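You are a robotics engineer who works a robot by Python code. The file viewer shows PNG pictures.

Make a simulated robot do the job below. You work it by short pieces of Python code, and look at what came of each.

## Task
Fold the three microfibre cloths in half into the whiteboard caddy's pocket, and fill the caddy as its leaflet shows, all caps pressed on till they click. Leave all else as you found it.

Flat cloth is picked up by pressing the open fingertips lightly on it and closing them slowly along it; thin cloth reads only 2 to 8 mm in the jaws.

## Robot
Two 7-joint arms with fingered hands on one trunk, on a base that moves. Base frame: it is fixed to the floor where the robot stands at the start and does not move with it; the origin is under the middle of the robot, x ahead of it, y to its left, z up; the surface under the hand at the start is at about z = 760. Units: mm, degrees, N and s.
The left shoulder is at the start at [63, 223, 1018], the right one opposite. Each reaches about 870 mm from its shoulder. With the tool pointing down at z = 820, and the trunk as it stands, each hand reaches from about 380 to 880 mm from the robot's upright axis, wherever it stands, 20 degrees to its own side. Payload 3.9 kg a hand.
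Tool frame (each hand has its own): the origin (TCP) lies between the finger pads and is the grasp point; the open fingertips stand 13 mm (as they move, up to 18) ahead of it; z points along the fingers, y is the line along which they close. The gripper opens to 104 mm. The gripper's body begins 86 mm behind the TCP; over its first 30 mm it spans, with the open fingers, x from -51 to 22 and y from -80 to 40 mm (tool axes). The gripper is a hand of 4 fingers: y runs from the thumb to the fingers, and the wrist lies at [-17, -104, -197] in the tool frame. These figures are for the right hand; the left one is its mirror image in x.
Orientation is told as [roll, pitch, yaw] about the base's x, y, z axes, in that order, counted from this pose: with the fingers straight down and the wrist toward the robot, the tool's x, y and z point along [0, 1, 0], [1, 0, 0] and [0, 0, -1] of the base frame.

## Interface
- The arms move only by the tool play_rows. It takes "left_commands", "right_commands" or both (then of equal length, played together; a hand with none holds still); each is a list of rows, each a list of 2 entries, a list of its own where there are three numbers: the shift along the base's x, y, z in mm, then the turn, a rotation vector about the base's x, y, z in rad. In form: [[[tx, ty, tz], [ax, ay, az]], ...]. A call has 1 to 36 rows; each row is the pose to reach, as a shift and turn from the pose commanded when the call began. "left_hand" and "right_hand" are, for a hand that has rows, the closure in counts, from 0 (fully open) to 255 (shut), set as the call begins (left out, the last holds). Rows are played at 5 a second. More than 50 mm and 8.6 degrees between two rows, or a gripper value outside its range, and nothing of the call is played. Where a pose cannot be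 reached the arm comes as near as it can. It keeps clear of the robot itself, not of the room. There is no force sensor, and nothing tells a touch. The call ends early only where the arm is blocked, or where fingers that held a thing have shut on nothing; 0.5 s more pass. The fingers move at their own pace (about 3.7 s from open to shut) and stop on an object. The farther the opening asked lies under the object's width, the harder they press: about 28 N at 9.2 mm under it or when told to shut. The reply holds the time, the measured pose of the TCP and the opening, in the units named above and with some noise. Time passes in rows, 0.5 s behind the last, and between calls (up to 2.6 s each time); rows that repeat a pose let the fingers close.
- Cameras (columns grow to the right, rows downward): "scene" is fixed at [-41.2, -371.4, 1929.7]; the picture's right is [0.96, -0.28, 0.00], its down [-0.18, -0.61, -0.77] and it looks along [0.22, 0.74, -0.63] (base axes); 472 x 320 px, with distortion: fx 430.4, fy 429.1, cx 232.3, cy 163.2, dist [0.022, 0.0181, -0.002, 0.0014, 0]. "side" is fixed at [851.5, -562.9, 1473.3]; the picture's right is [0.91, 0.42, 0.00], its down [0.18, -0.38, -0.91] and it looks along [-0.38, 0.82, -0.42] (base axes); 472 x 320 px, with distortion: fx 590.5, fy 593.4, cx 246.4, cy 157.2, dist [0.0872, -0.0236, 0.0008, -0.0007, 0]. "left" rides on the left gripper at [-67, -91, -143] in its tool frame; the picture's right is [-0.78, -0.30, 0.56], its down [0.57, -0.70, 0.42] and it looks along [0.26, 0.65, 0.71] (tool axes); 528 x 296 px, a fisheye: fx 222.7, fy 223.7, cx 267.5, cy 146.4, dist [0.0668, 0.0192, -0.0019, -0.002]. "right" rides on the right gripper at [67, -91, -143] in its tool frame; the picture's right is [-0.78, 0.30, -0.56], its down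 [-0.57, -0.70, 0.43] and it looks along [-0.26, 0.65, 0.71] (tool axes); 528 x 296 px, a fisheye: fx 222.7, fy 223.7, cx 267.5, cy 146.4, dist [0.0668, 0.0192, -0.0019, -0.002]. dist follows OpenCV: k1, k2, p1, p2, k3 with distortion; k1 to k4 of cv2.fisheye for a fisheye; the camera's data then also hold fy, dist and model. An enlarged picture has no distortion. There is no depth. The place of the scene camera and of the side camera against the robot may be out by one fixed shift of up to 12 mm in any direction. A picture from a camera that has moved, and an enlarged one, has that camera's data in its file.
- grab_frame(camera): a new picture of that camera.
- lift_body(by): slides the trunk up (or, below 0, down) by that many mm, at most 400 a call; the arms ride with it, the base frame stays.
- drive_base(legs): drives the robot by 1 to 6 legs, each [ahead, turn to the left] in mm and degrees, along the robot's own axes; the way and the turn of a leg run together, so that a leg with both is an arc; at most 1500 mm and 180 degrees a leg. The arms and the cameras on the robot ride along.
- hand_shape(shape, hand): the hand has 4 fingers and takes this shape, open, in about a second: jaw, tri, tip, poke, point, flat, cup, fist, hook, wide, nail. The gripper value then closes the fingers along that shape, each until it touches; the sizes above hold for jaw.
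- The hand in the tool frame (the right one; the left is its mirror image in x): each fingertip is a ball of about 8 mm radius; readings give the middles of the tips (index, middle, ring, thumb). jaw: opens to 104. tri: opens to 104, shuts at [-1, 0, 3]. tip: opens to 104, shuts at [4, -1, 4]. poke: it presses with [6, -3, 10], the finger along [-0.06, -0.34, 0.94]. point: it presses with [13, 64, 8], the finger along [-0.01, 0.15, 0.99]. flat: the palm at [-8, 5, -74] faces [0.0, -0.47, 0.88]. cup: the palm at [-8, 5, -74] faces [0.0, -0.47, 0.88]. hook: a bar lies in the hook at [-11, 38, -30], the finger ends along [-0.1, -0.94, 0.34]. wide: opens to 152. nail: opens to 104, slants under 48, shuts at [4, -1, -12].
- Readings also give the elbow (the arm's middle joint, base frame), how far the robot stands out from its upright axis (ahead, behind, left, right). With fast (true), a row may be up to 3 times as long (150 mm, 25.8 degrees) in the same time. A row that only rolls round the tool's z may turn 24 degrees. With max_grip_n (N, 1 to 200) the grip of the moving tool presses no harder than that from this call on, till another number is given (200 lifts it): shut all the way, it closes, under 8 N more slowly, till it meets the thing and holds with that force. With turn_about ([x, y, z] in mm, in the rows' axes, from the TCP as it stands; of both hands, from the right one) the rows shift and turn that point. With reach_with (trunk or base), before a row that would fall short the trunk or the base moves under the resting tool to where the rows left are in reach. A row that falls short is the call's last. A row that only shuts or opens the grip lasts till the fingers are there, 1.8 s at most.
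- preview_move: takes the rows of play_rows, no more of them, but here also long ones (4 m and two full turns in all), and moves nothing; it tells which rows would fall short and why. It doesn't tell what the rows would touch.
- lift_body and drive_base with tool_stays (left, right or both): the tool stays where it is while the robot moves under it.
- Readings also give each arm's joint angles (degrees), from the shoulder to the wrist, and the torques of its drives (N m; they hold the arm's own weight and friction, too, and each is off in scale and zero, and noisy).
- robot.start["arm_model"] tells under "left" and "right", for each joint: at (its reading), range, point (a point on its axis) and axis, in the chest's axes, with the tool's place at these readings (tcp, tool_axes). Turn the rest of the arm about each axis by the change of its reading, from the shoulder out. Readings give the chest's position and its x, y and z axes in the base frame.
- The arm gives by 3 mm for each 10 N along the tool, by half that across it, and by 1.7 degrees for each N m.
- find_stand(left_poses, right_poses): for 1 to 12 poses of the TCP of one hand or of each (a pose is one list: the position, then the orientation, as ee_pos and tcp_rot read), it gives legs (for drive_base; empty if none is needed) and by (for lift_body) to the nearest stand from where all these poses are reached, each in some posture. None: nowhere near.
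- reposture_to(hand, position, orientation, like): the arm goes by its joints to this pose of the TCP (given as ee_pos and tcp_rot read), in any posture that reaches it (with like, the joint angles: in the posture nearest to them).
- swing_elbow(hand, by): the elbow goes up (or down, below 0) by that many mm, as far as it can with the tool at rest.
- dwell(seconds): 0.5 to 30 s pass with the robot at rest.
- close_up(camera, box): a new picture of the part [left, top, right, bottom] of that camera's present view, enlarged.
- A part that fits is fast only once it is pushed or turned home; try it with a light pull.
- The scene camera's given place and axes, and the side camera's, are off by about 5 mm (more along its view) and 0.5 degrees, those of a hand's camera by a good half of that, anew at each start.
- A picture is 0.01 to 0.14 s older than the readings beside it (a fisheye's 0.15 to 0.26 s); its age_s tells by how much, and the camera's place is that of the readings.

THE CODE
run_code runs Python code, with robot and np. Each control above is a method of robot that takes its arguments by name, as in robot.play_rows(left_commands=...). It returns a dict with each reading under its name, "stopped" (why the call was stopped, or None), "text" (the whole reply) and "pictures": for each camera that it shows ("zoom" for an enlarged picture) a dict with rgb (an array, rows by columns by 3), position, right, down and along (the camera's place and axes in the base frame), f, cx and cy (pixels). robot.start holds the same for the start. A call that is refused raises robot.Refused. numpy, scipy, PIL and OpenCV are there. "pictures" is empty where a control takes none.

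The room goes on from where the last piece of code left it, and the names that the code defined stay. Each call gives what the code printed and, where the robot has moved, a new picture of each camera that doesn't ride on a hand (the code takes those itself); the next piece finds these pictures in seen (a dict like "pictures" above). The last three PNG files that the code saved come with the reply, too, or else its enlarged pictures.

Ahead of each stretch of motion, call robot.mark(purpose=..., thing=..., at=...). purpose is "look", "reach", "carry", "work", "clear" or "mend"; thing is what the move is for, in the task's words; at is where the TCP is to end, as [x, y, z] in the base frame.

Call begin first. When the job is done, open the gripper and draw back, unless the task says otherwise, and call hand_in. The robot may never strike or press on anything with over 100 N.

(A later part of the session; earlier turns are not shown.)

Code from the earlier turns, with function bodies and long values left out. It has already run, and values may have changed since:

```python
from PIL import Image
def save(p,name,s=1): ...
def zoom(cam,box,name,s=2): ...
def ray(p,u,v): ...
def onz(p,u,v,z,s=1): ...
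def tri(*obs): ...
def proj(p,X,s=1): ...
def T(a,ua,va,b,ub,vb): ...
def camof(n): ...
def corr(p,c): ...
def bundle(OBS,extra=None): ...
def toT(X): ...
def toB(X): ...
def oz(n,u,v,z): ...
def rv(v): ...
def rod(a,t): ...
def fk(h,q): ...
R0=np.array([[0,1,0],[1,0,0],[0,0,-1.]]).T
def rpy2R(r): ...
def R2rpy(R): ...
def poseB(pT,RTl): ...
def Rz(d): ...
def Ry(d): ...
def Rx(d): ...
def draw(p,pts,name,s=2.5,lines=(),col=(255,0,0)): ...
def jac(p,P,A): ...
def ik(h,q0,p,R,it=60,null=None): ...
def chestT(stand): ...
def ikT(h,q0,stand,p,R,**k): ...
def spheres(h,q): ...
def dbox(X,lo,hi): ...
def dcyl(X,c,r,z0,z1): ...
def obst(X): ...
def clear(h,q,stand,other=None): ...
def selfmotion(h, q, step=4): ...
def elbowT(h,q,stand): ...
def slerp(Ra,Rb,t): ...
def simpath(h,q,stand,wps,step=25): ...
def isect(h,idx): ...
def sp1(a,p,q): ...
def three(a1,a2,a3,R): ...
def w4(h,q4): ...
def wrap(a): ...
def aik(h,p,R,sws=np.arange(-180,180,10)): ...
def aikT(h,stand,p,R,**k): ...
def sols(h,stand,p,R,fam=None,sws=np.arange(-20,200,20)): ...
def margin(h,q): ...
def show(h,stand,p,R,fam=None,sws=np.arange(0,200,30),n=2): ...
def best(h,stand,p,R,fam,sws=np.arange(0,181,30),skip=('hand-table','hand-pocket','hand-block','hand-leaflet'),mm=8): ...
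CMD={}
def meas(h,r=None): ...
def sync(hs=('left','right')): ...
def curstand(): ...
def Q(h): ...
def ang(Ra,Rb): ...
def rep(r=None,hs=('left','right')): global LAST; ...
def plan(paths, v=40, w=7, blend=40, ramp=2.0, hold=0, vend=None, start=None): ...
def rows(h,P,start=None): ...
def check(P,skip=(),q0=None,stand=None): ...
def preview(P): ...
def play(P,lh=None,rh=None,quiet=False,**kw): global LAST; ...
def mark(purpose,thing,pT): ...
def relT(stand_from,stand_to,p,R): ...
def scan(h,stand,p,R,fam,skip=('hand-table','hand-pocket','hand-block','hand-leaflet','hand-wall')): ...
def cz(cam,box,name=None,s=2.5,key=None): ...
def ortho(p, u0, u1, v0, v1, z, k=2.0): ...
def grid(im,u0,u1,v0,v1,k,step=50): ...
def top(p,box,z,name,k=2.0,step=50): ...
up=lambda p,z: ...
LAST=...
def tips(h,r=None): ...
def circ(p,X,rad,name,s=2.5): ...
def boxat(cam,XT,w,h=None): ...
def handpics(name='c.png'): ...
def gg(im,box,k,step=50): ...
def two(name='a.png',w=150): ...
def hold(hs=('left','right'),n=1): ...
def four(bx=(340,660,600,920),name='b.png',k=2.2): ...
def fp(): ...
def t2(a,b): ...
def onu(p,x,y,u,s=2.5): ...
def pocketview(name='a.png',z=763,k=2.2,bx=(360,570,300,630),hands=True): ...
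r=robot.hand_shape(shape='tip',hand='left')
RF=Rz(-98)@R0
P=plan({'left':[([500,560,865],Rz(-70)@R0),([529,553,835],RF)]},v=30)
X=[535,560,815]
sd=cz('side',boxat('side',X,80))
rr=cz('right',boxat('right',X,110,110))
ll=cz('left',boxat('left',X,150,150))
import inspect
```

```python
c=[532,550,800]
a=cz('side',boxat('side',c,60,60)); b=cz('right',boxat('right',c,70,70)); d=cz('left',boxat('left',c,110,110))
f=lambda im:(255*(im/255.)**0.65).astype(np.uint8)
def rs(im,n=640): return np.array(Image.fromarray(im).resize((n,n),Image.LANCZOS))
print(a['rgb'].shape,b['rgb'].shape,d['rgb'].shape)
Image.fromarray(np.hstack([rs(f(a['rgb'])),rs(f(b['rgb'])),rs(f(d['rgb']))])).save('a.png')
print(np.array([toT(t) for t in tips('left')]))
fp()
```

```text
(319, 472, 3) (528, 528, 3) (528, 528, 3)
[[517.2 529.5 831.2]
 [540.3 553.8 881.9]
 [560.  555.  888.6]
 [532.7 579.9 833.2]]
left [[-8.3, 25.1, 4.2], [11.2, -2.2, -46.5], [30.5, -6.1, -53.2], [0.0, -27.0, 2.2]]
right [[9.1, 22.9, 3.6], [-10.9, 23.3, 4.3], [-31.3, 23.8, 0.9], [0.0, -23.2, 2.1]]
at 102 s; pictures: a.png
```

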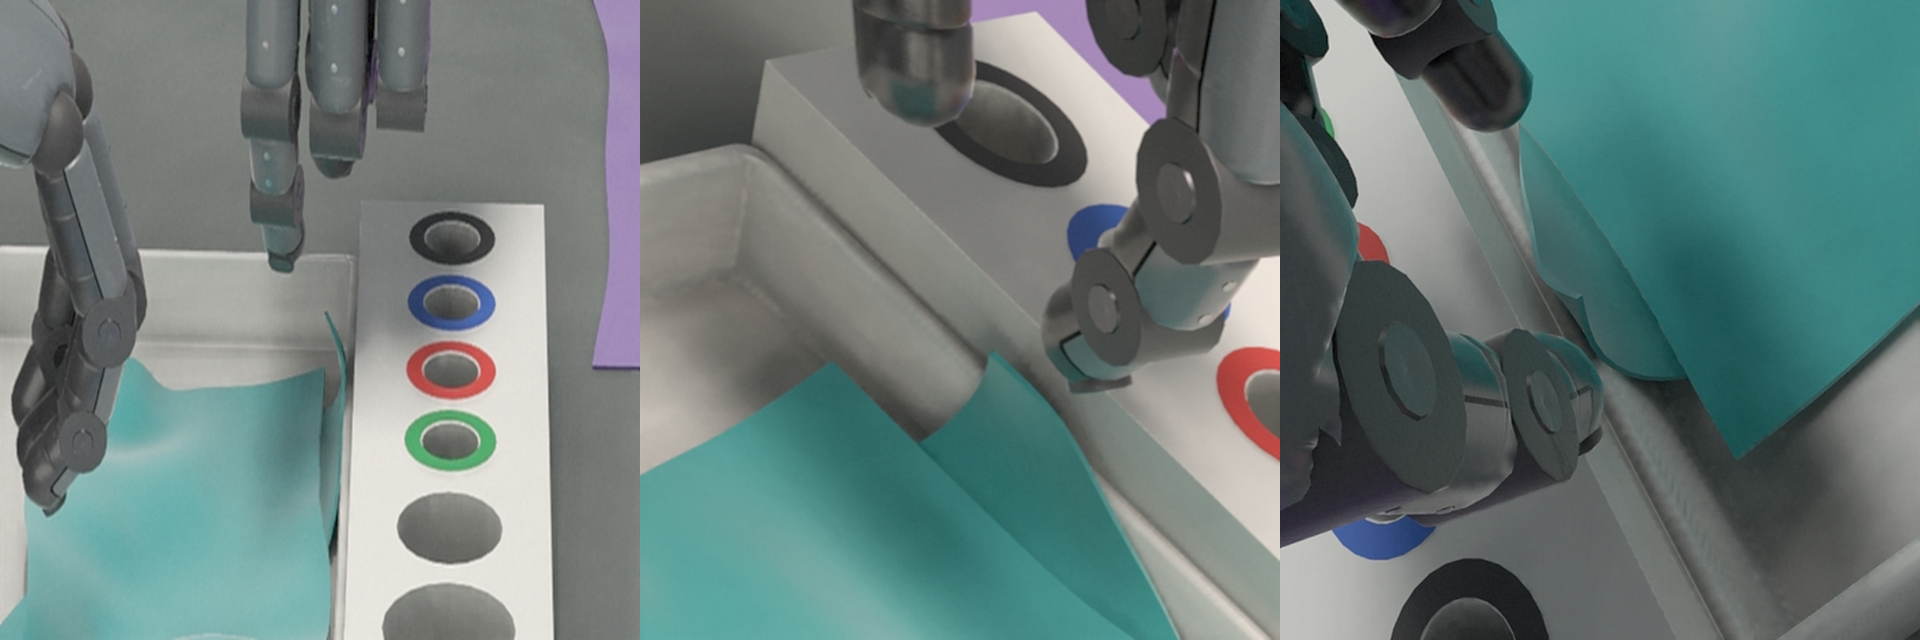

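```python
c=[520,540,850]
sc=cz('scene',boxat('scene',c,60),'a.png'); sd=cz('side',boxat('side',c,90),'b.png'); rc=cz('right',boxat('right',c,110,110),'c.png',s=2)
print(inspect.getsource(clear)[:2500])
```

```text
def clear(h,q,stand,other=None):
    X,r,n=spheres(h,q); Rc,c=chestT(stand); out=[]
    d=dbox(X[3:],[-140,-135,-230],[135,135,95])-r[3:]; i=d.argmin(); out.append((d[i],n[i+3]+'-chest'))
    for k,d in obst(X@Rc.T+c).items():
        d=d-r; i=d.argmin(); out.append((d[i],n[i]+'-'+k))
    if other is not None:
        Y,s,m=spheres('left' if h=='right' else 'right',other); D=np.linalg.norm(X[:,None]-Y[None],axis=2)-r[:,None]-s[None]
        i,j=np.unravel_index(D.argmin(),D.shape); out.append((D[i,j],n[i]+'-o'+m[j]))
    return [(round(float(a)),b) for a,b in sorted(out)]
at 102 s; pictures: a.png, b.png, c.png
```

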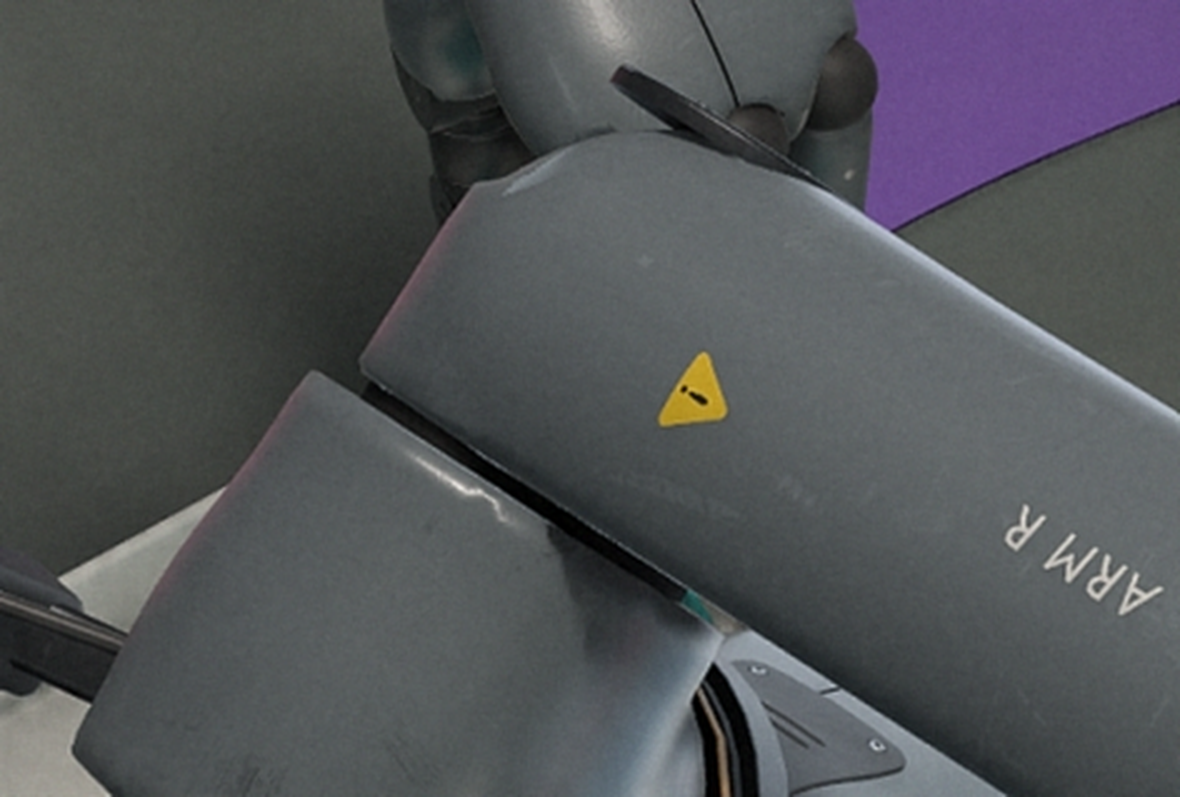

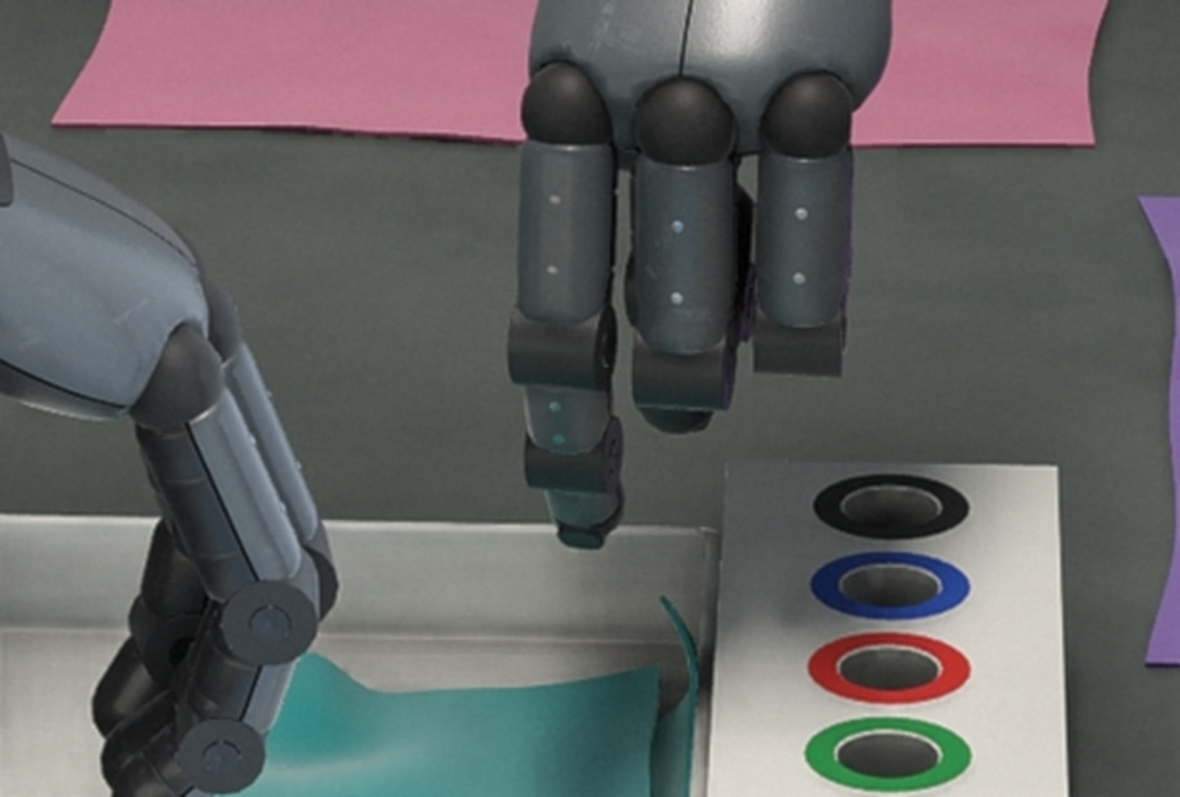

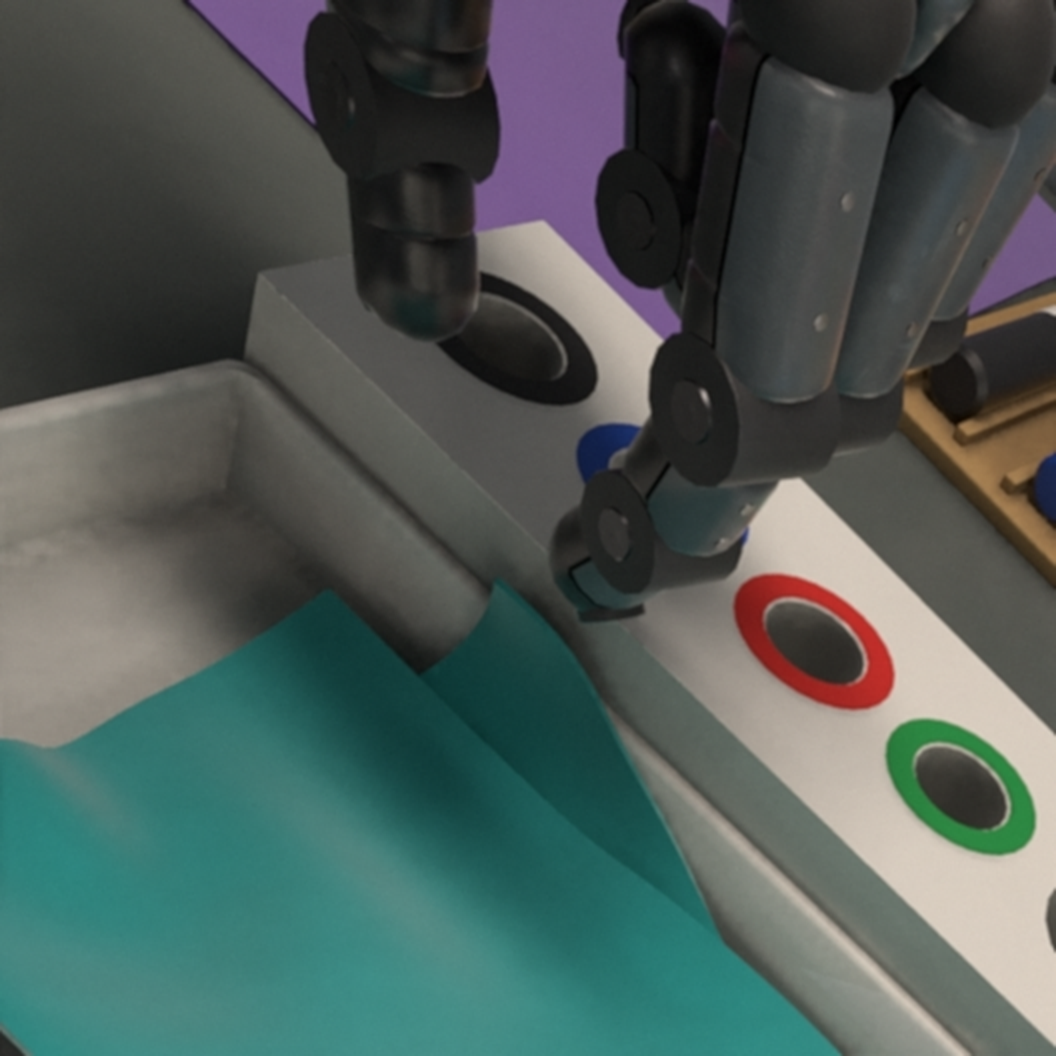

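```python
def onplane(p,x,y,s,h,xt):
    o,d=ray(p,(x+.5)/s-.5,(y+.5)/s-.5); P,R=meas(h); o=R.T@(toT(o)-P); d=R.T@toT(d); return (o+d*(xt-o[0])/d[0]).round(1)
print('ring right: MCP',onplane(sd,178,378,2.5,'right',-33),'PIP',onplane(sd,268,622,2.5,'right',-42),'DIP',onplane(sd,222,755,2.5,'right',-41))
print('left idx: PIP',onplane(rc,695,410,2,'left',-19),'DIP',onplane(rc,613,532,2,'left',-17.5),'tip',onplane(rc,590,565,2,'left',-8.3))
X,e=tri((sd,562,348,2.5),(rc,745,410,2)); P,R=meas('left'); print('PIP',R.T@(toT(X)-P),e)
X,e=tri((sd,572,455,2.5),(rc,660,530,2)); print('DIP',R.T@(toT(X)-P),e)
X,e=tri((sd,564,103,2.5),(rc,828,10,2)); print('MCP',R.T@(toT(X)-P),e)
X,e=tri((sd,586,508,2.5),(rc,597,565,2)); print('tip',R.T@(toT(X)-P),e)
X,e=tri((sd,663,597,2.5),(rc,497,579,2)); print('flap',toT(X),e)
sd2=cz('side',boxat('side',[420,375,880],90),'b.png')
```

```text
ring right: MCP [-33.   32.8 -79.5] PIP [-42.   46.4 -37.2] DIP [-41.   38.1 -11.8]
left idx: PIP [-19.   39.4 -36.2] DIP [-17.5  34.1 -10.6] tip [-8.3 26.1  5.6]
PIP [ -8.4  38.7 -35.2] [0.7, 0.7]
DIP [ -7.6  33.7 -10.1] [1.1, 1.1]
MCP [ -9.9  28.6 -80.9] [1.5, 1.5]
tip [-6.4 25.6  4.8] [1.2, 1.2]
flap [533.3 550.8 800.7] [1.4, 1.4]
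at 102 s; pictures: b.png
```

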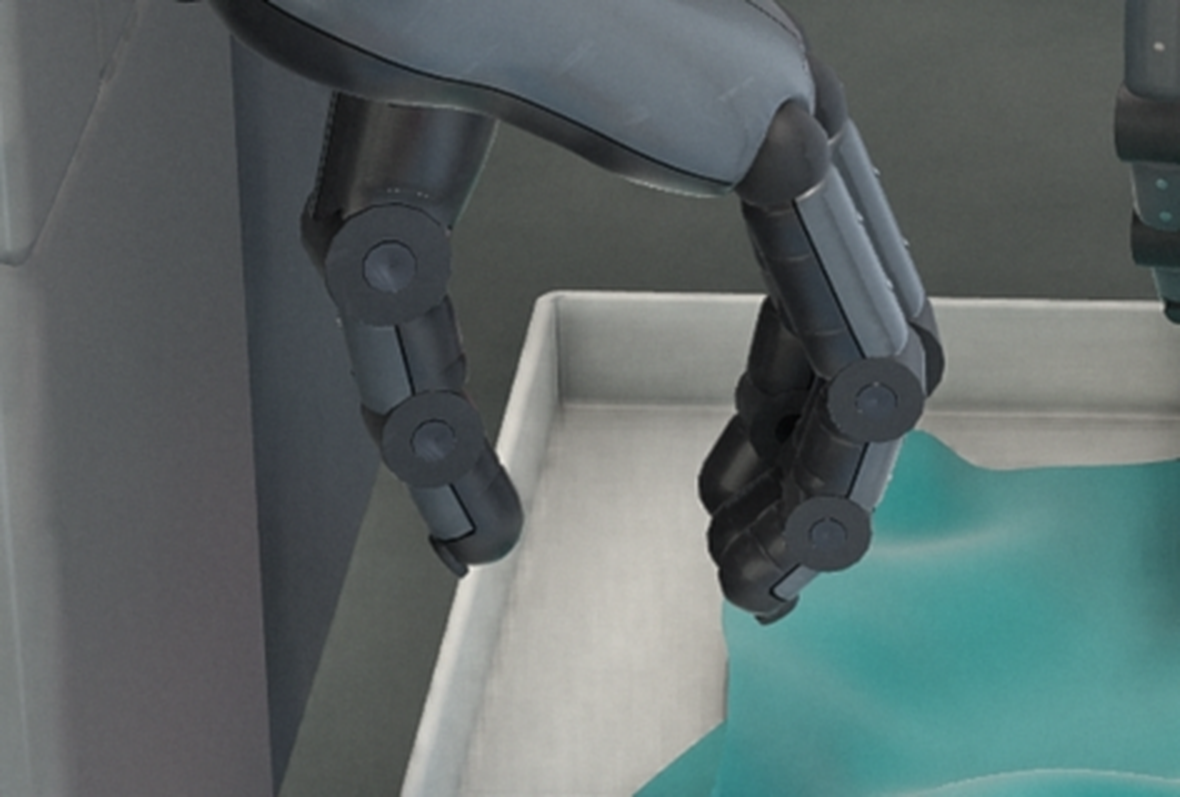

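```python
RG=Rz(10)@Ry(-27)@R0
idx=np.array([-7.6,14.8,4.2])
def tcp_for(tipT,R,t): return np.array(tipT,float)-R@t
pH=tcp_for([537.5,551,816],RG,idx); print(pH, pH+RG@np.array([0,-16,2.7]))
P=plan({'left':[(up(pH,826),slerp(RF,RG,0.85)),(pH,RG)]},v=40,w=8.2)
check(P,skip=('hand-block','hand-pocket')); ok=preview(P)
for p,R in P['left']: print(p.round(0),R2rpy(R))
```

```text
[521.3 555.9 813. ] [508.5 553.6 803.4]
  sim left rows 15 err 0.1 margin 31 q [ 18.  10. -44.  97. -26. -53.  51.] el [ 24. 658. 862.] [(61, 'elbow-chest', 14), (66, 'cam-ohand', 14), (79, 'cap-ocam', 12), (95, 'elbow-disp', 6)]
  preview: every row is in reach
[529. 553. 835.] [  0.8  -0.6 -94.8]
[528. 553. 834.] [  2.2  -2.  -88. ]
[527. 554. 833.] [  3.7  -3.7 -80.3]
[527. 554. 832.] [  5.   -5.7 -72.6]
[526. 554. 832.] [  6.   -7.8 -64.9]
[525. 554. 831.] [  6.6 -10.  -57.2]
[525. 555. 830.] [  7.  -12.2 -49.5]
[524. 555. 829.] [  7.1 -14.6 -41.8]
[523. 555. 829.] [  6.8 -16.8 -33.9]
[523. 555. 828.] [  6.2 -19.1 -25.9]
[522. 556. 827.] [  5.3 -21.2 -17.8]
[522. 556. 825.] [  4.1 -23.2  -9.6]
[521. 556. 821.] [  2.5 -25.   -1.1]
[521. 556. 816.] [  0.8 -26.4   6.4]
[521. 556. 813.] [  0. -27.  10.]
at 102 s; pictures: scene, side
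```

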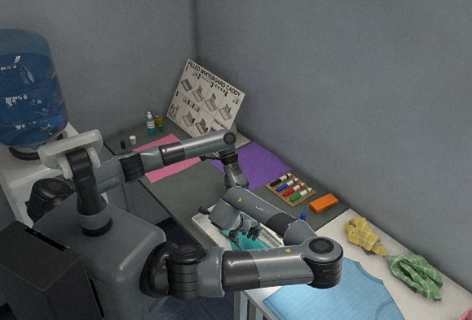

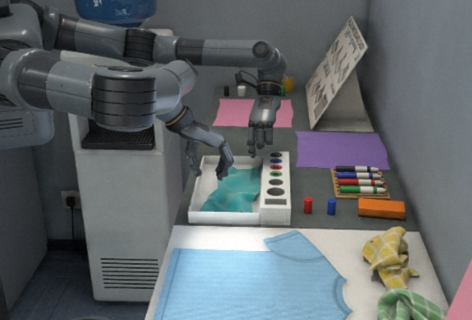

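```python
mark('mend','teal cloth: its raised corner',tcp_for([530.5,545,787],RG,idx))
play(P,lh=220)
print(np.array([toT(t) for t in tips('left')])); fp()
c=[525,550,800]
sd=cz('side',boxat('side',c,60),'a.png'); rc=cz('right',boxat('right',c,80,80),'b.png',s=1.6); lc=cz('left',boxat('left',c,110,110),'c.png',s=1.6)
```

```text
t 105.8 stopped: None stand [ -56.7  360.7   21.1 1131. ]
  NOTE ["left joints allow a turn about the tool's z of: [240.0, -30.0]"]
  left [521.  555.9 813.5] rpy [  0.1 -26.7   9.7] err [-0.3  0.1  0.5] 0.4 w 13.5 q [ 18.  11. -44.  97. -25. -54.  52.] el [ 25. 662. 864.] [(64, 'elbow-chest'), (67, 'cam-ohand')]
[[535.9 550.2 815.9]
 [496.6 563.  854.1]
 [486.9 580.9 858.3]
 [507.4 553.6 803.9]]
left [[-8.2, 13.4, 4.0], [11.2, -2.2, -46.5], [30.5, -6.1, -53.2], [0.0, -16.6, 2.4]]
right [[9.1, 22.9, 3.6], [-10.9, 23.3, 4.3], [-31.3, 23.8, 0.9], [0.0, -23.2, 2.1]]
at 106 s; pictures: scene, side, a.png, b.png, c.png
```

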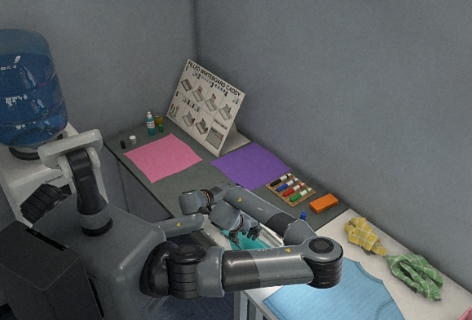

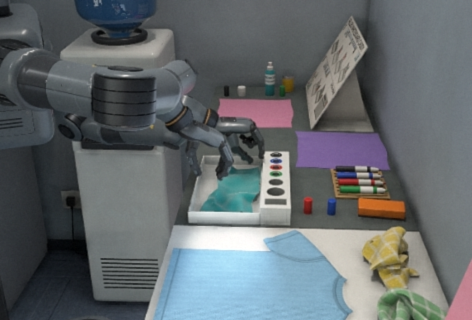

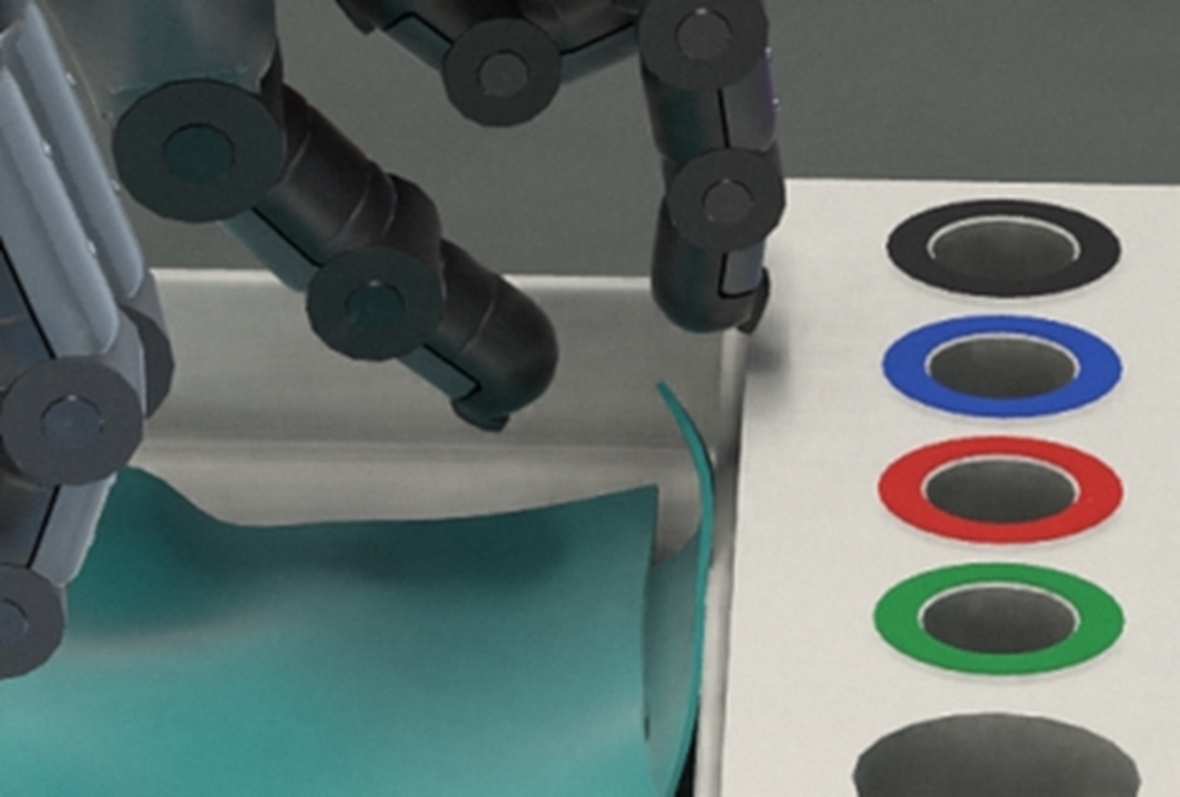

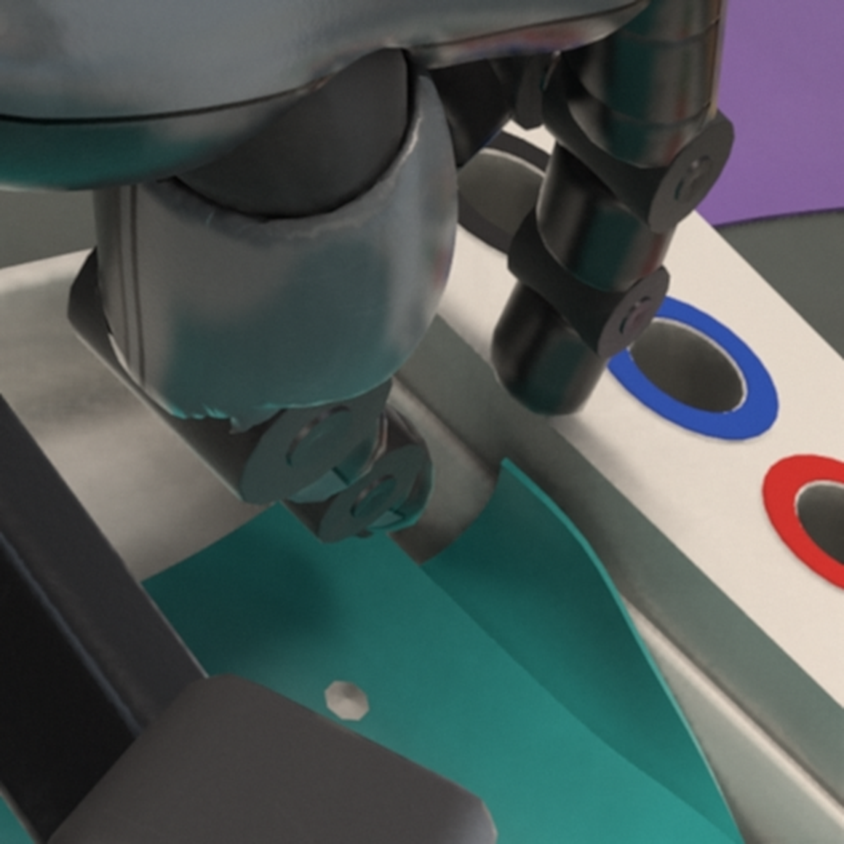

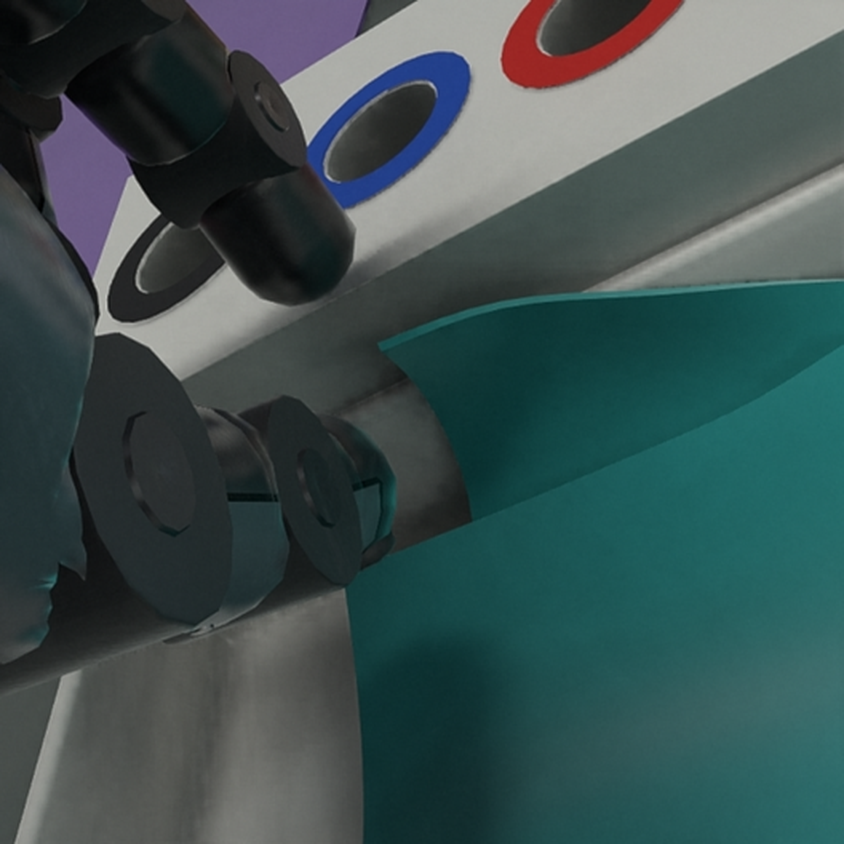

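```python
for nm,o in (('flap L',[(sd,660,382,2.5),(lc,380,346,1.6)]),('idx L',[(sd,705,282,2.5),(lc,298,247,1.6)]),('flap R',[(sd,660,382,2.5),(rc,503,459,1.6)]),('idx R',[(sd,705,282,2.5),(rc,546,363,1.6)]),('TL',[(sd,657,485,2.5),(lc,350,575,1.6)])):
    X,e=tri(*o); print(nm,toT(X).round(1),e)
```

```text
flap L [534.1 553.6 801.3] [0.4, 0.4]
idx L [539.9 555.7 815.5] [0.6, 0.6]
flap R [533.2 551.1 800.7] [1.6, 1.6]
idx R [539.3 553.3 814.8] [1.1, 1.1]
TL [532.8 581.4 772. ] [0.1, 0.1]
at 106 s; pictures: none, as the robot has not moved
```

```python
p0=CMD['left'][0].copy()
P={'left':[(p0+np.array(d),RG) for d in [(-1,-2,-4),(-2.8,-4,-9),(-4.5,-6,-15),(-5.5,-8,-21),(-7.5,-9.5,-26.5)]]}
play(P)
c=[525,548,790]
sd=cz('side',boxat('side',c,60),'a.png'); lc=cz('left',boxat('left',c,110,110),'c.png',s=1.6)
```

```text
t 107.3 stopped: None stand [ -56.5  360.9   21.1 1130.1]
  NOTE ["left joints allow a turn about the tool's z of: [80.0, -30.0]"]
  left [513.6 546.5 786.2] rpy [  0.1 -26.7   9.6] err [-0.2  0.1 -0.3] 0.5 w 13.5 q [ 18.  13. -48.  94. -28. -52.  58.] el [ 20. 670. 863.] [(49, 'hand-pocket'), (67, 'hand-block')]
at 107 s; pictures: scene, side, a.png, c.png
```

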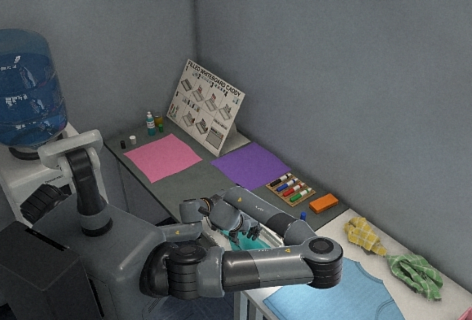

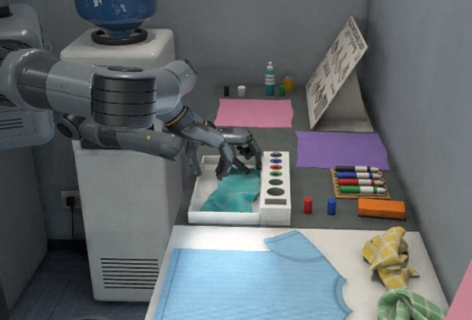

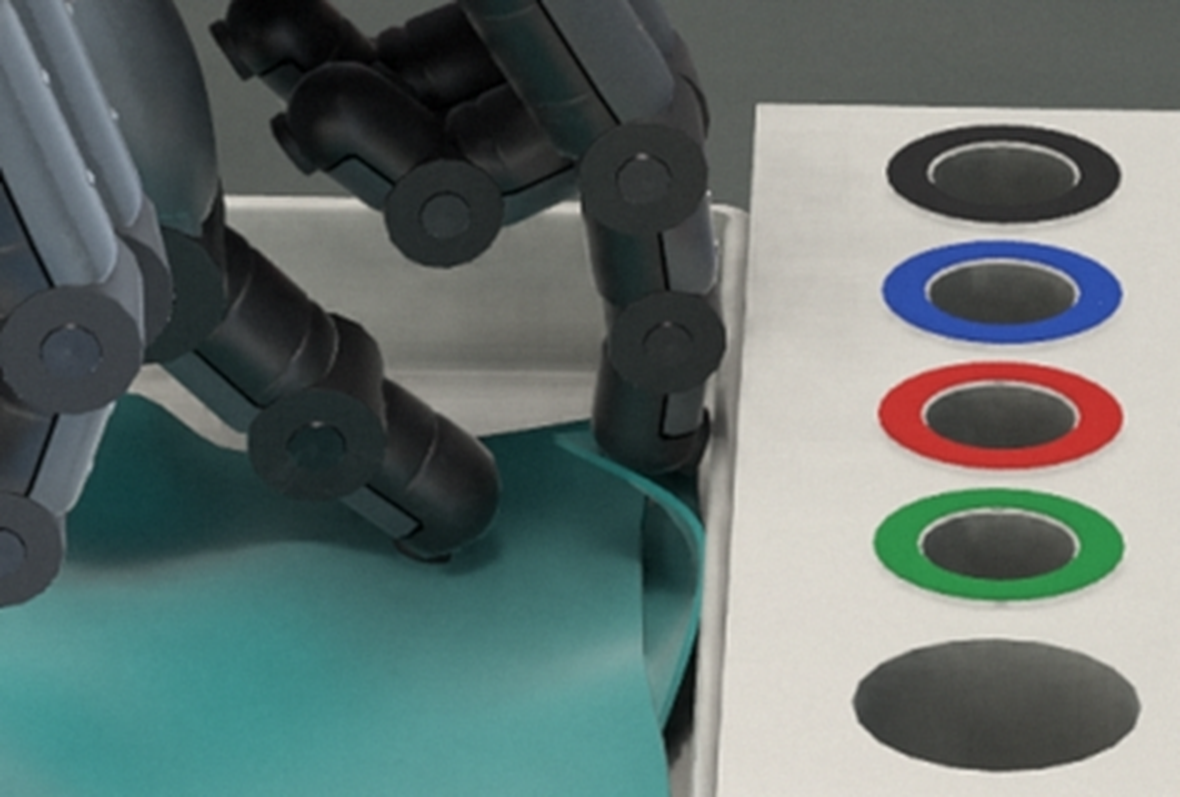

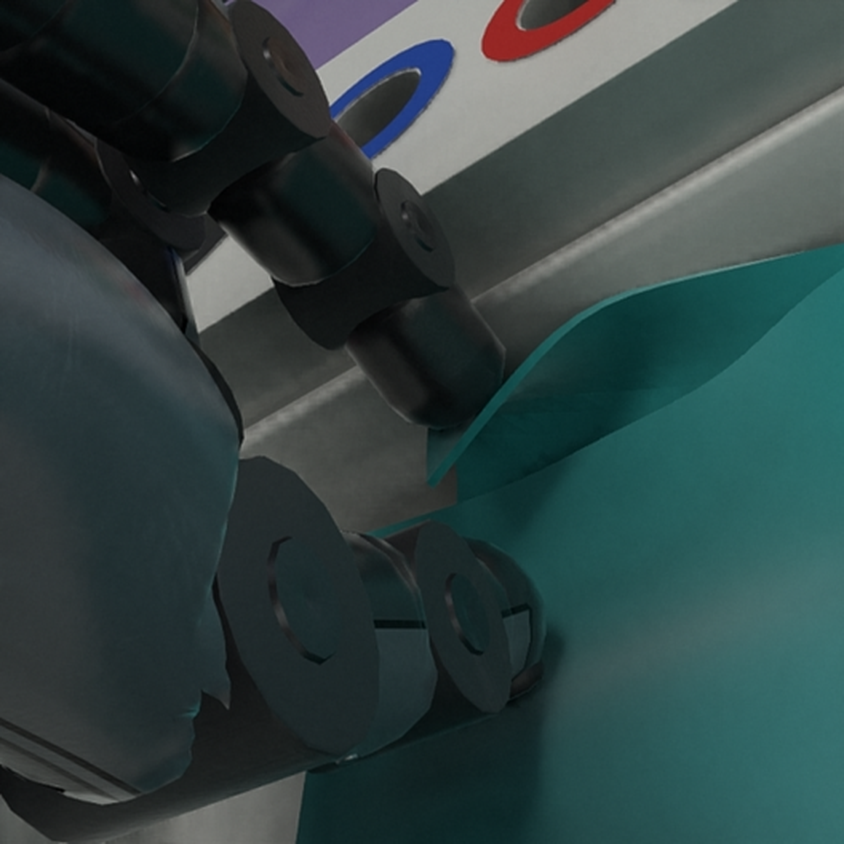

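```python
for nm,o in (('flap',[(sd,556,438,2.5),(lc,429,484,1.6)]),('idx',[(sd,645,422,2.5),(lc,447,372,1.6)]),('thumb',[(sd,440,497,2.5),(lc,478,612,1.6)]),('thumbIP',[(sd,317,443,2.5),(lc,466,612,1.6)])):
    X,e=tri(*o); print(nm,toT(X).round(1),e)
print(np.array([toT(t) for t in tips('left')]))
rc=cz('right',boxat('right',c,70,70),'b.png',s=1.6)
sd=cz('side',boxat('side',[520,548,783],36),'a.png')
```

```text
flap [520.3 551.8 782.8] [0.6, 0.6]
idx [532.4 546.7 787.9] [0.5, 0.5]
thumb [505.  548.6 775.2] [0.6, 0.6]
thumbIP [489.1 537.9 788.3] [0.5, 0.5]
[[528.6 540.7 788.6]
 [489.2 553.6 826.8]
 [479.6 571.6 831. ]
 [500.1 544.2 776.6]]
at 107 s; pictures: b.png, a.png
```

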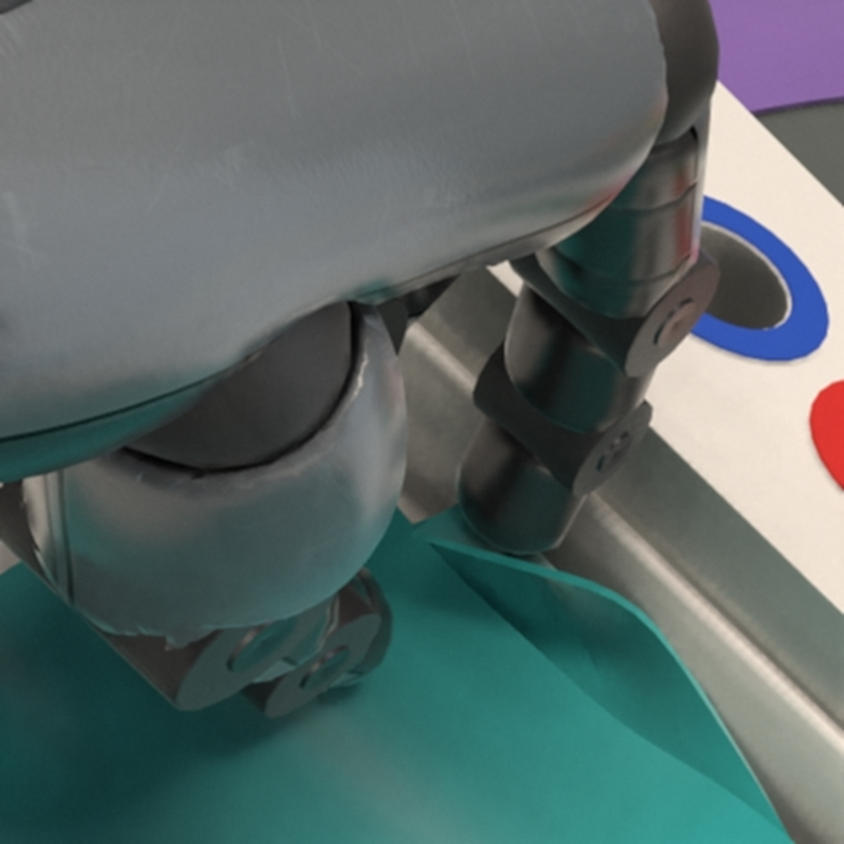

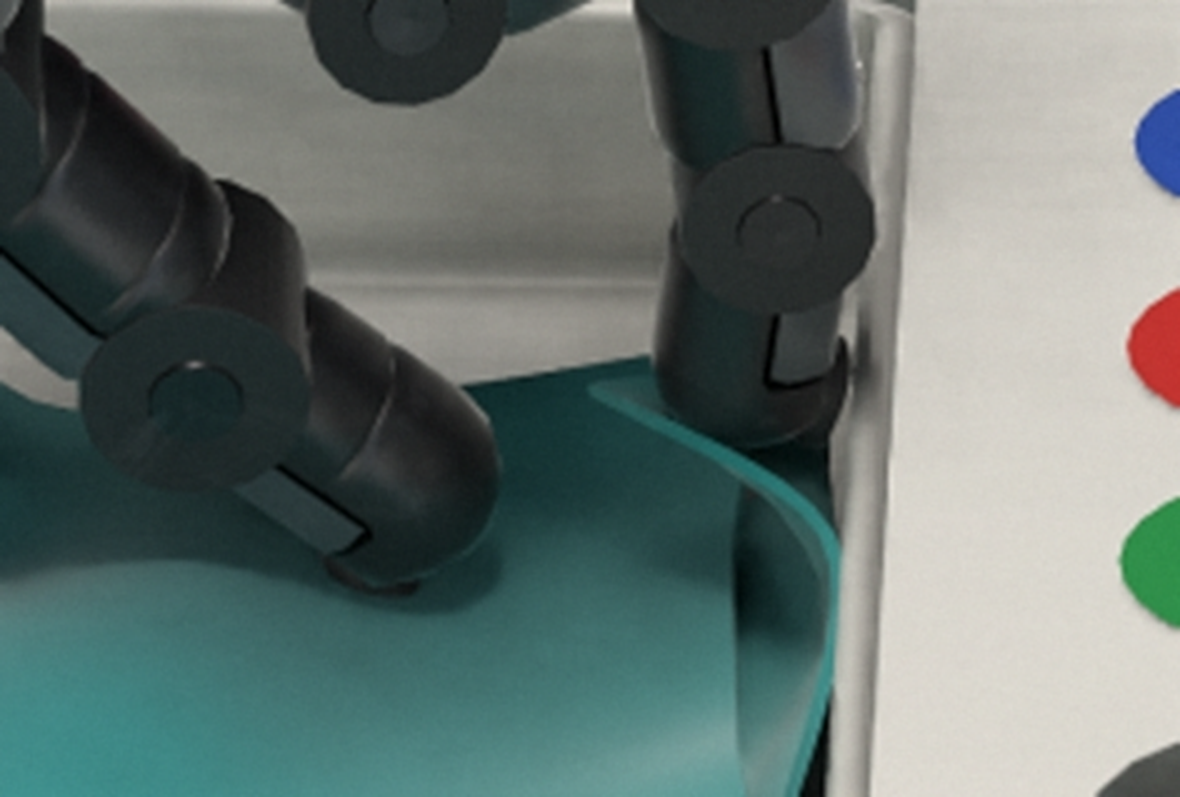

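```python
RG2=Rz(10)@Ry(-45)@R0
i0=np.array([528.8,540.7,788.8]); i1=np.array([529.2,541.3,790.2])
rowsL=[]
for f_,y in ((0.3,11.0),(0.65,10.2),(1,10.2)):
    R=slerp(RG,RG2,f_); rowsL.append((tcp_for(i0+(i1-i0)*f_,R,np.array([-8,y,4.])),R))
P={'left':rowsL}
check(P); ok=preview(P)
X,r_,n_=spheres('left',check(P)['left']); Rc,c_=chestT(curstand()); XT=X@Rc.T+c_
for a,b,d in zip(XT,r_,n_):
    if d in('hand','cam','cap','wrist'): print(d,a.round(0),b)
```

```text
sim left rows 3 err 0.1 margin 36 q [ 11.  13. -46.  85. -68. -35.  89.] el [-11. 659. 853.] [(17, 'hand-pocket', 2), (21, 'cap-table', 2), (68, 'elbow-chest', 1), (68, 'hand-block', 0)]
  preview: every row is in reach
  sim left rows 3 err 0.1 margin 36 q [ 11.  13. -46.  85. -68. -35.  89.] el [-11. 659. 853.] [(17, 'hand-pocket', 2), (21, 'cap-table', 2), (68, 'elbow-chest', 1), (68, 'hand-block', 0)]
cap [298. 524. 793.] 40.0
wrist [305. 527. 851.] 48.0
wrist [284. 523. 854.] 42.0
cam [357. 448. 823.] 17.0
hand [400. 543. 839.] 36.0
hand [449. 550. 853.] 36.0
at 107 s; pictures: scene, side
```

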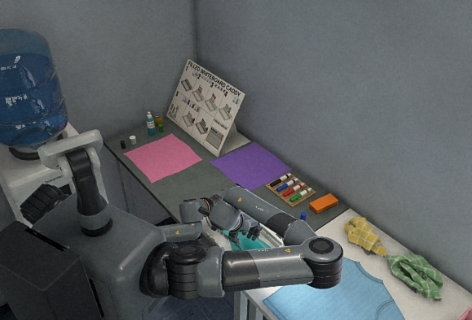

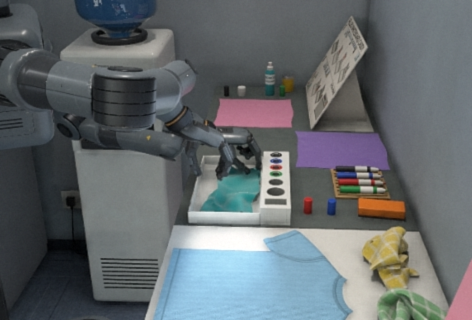

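```python
play(P,lh=236)
fp(); print(np.array([toT(t) for t in tips('left')]))
sd=cz('side',boxat('side',[520,548,783],36),'a.png'); lc=cz('left',boxat('left',[525,545,785],80,80),'c.png',s=1.6)
```

```text
t 108.3 stopped: None stand [ -56.4  360.8   21.1 1130.6]
  NOTE ["left joints allow a turn about the tool's z of: [210.0, -40.0]"]
  left [518.1 547.4 786. ] rpy [ -0.1 -45.1  10.1] err [ 0.2 -0.1  0.2] 0.1 w 6.2 q [ 12.  13. -46.  85. -68. -36.  89.] el [-10. 662. 854.] [(17, 'hand-pocket'), (21, 'cap-table')]
left [[-7.4, 7.4, 3.1], [10.7, -2.9, -49.4], [30.6, -7.0, -56.6], [-0.1, -7.4, 2.0]]
right [[9.1, 22.9, 3.6], [-10.9, 23.3, 4.3], [-31.3, 23.8, 0.9], [0.0, -23.2, 2.1]]
[[526.7 541.4 789.1]
 [479.7 551.5 818.8]
 [468.4 569.7 821. ]
 [514.3 546.6 779.3]]
at 108 s; pictures: scene, side, a.png, c.png
```

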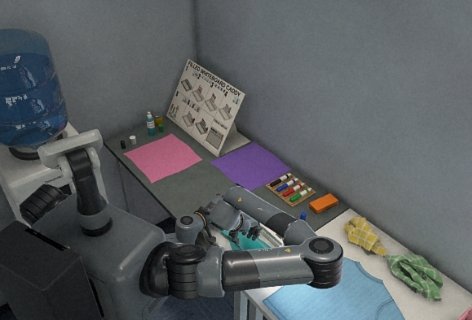

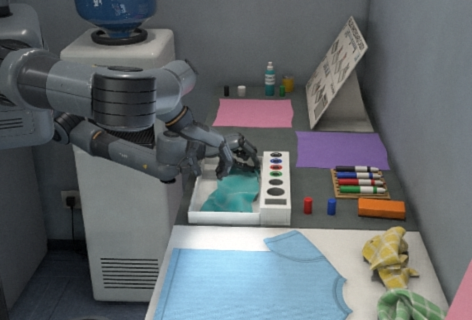

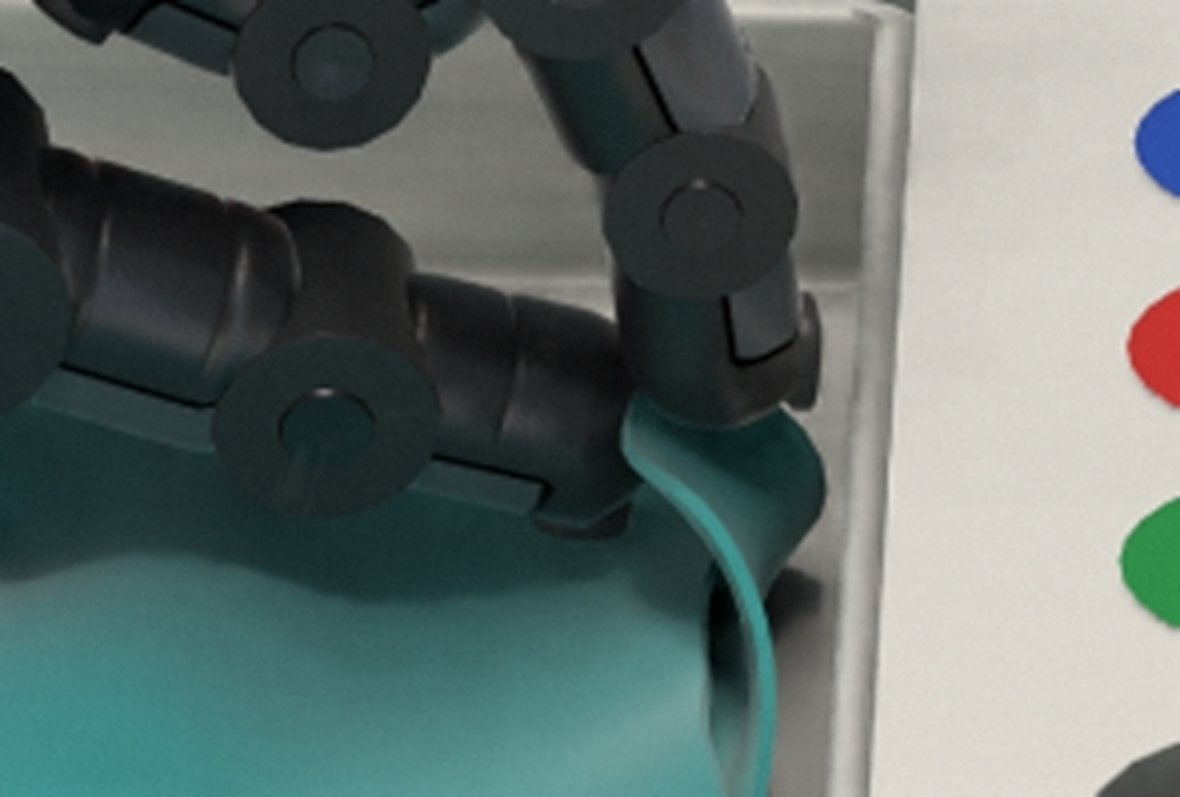

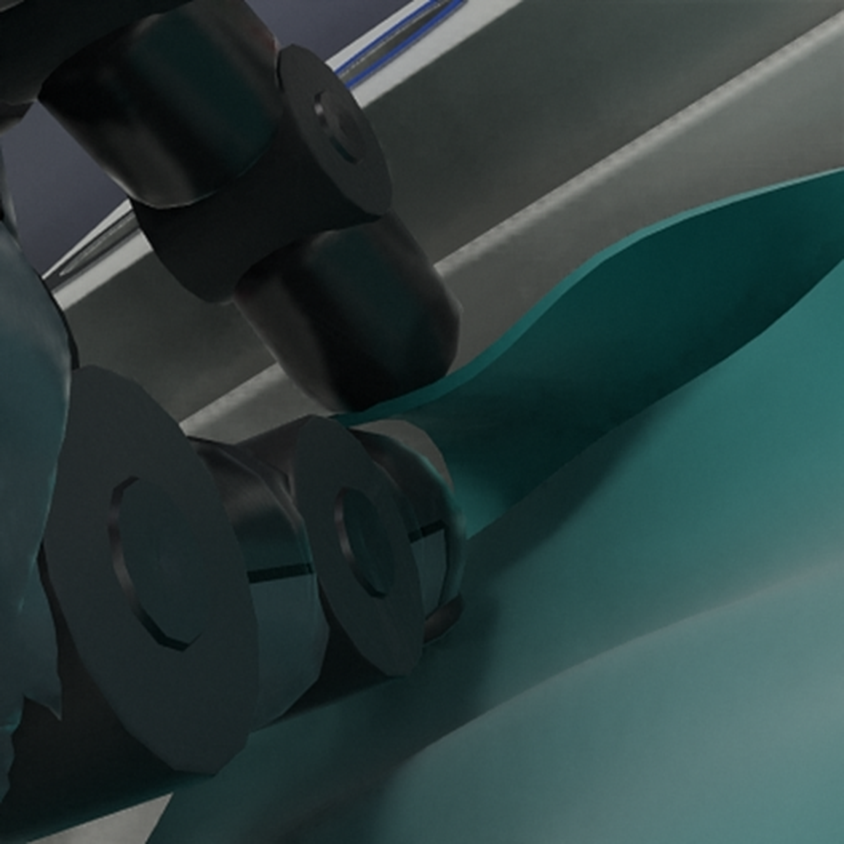

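```python
p0=CMD['left'][0].copy()
mark('mend','teal cloth: lift it by its corner to fold it anew',[480,590,1085])
P=plan({'left':[(p0+np.array([-4,0,20]),RG2,10),(p0+np.array([-15,5,85]),slerp(RG2,RG,0.5),20)]},v=20)
P={'left':[(p0,RG2)]*2+P['left']}
play(P,lh=255,max_grip_n=14)
fp()
sd=cz('side',boxat('side',[490,530,820],120),'a.png'); lc=cz('left',boxat('left',CMD['left'][0],140,140),'c.png',s=1.6)
```

```text
t 110.5 stopped: None stand [ -56.4  360.8   21.1 1130.5]
  NOTE ["left joints allow a turn about the tool's z of: [250.0, -40.0]"]
  left [502.8 552.6 870.6] rpy [ -0.1 -36.   10. ] err [-0.1  0.1 -0.2] 0.1 w 4.6 q [ 16.  15. -46. 106. -33. -53.  57.] el [  7. 676. 862.] [(51, 'wrist-ocam'), (78, 'elbow-chest')]
left [[-8.0, 2.3, 2.3], [11.1, -1.8, -57.8], [29.6, -5.5, -63.8], [2.2, -4.8, 1.2]]
right [[9.1, 22.9, 3.6], [-10.9, 23.3, 4.3], [-31.3, 23.8, 0.9], [0.0, -23.2, 2.1]]
at 111 s; pictures: scene, side, a.png, c.png
```

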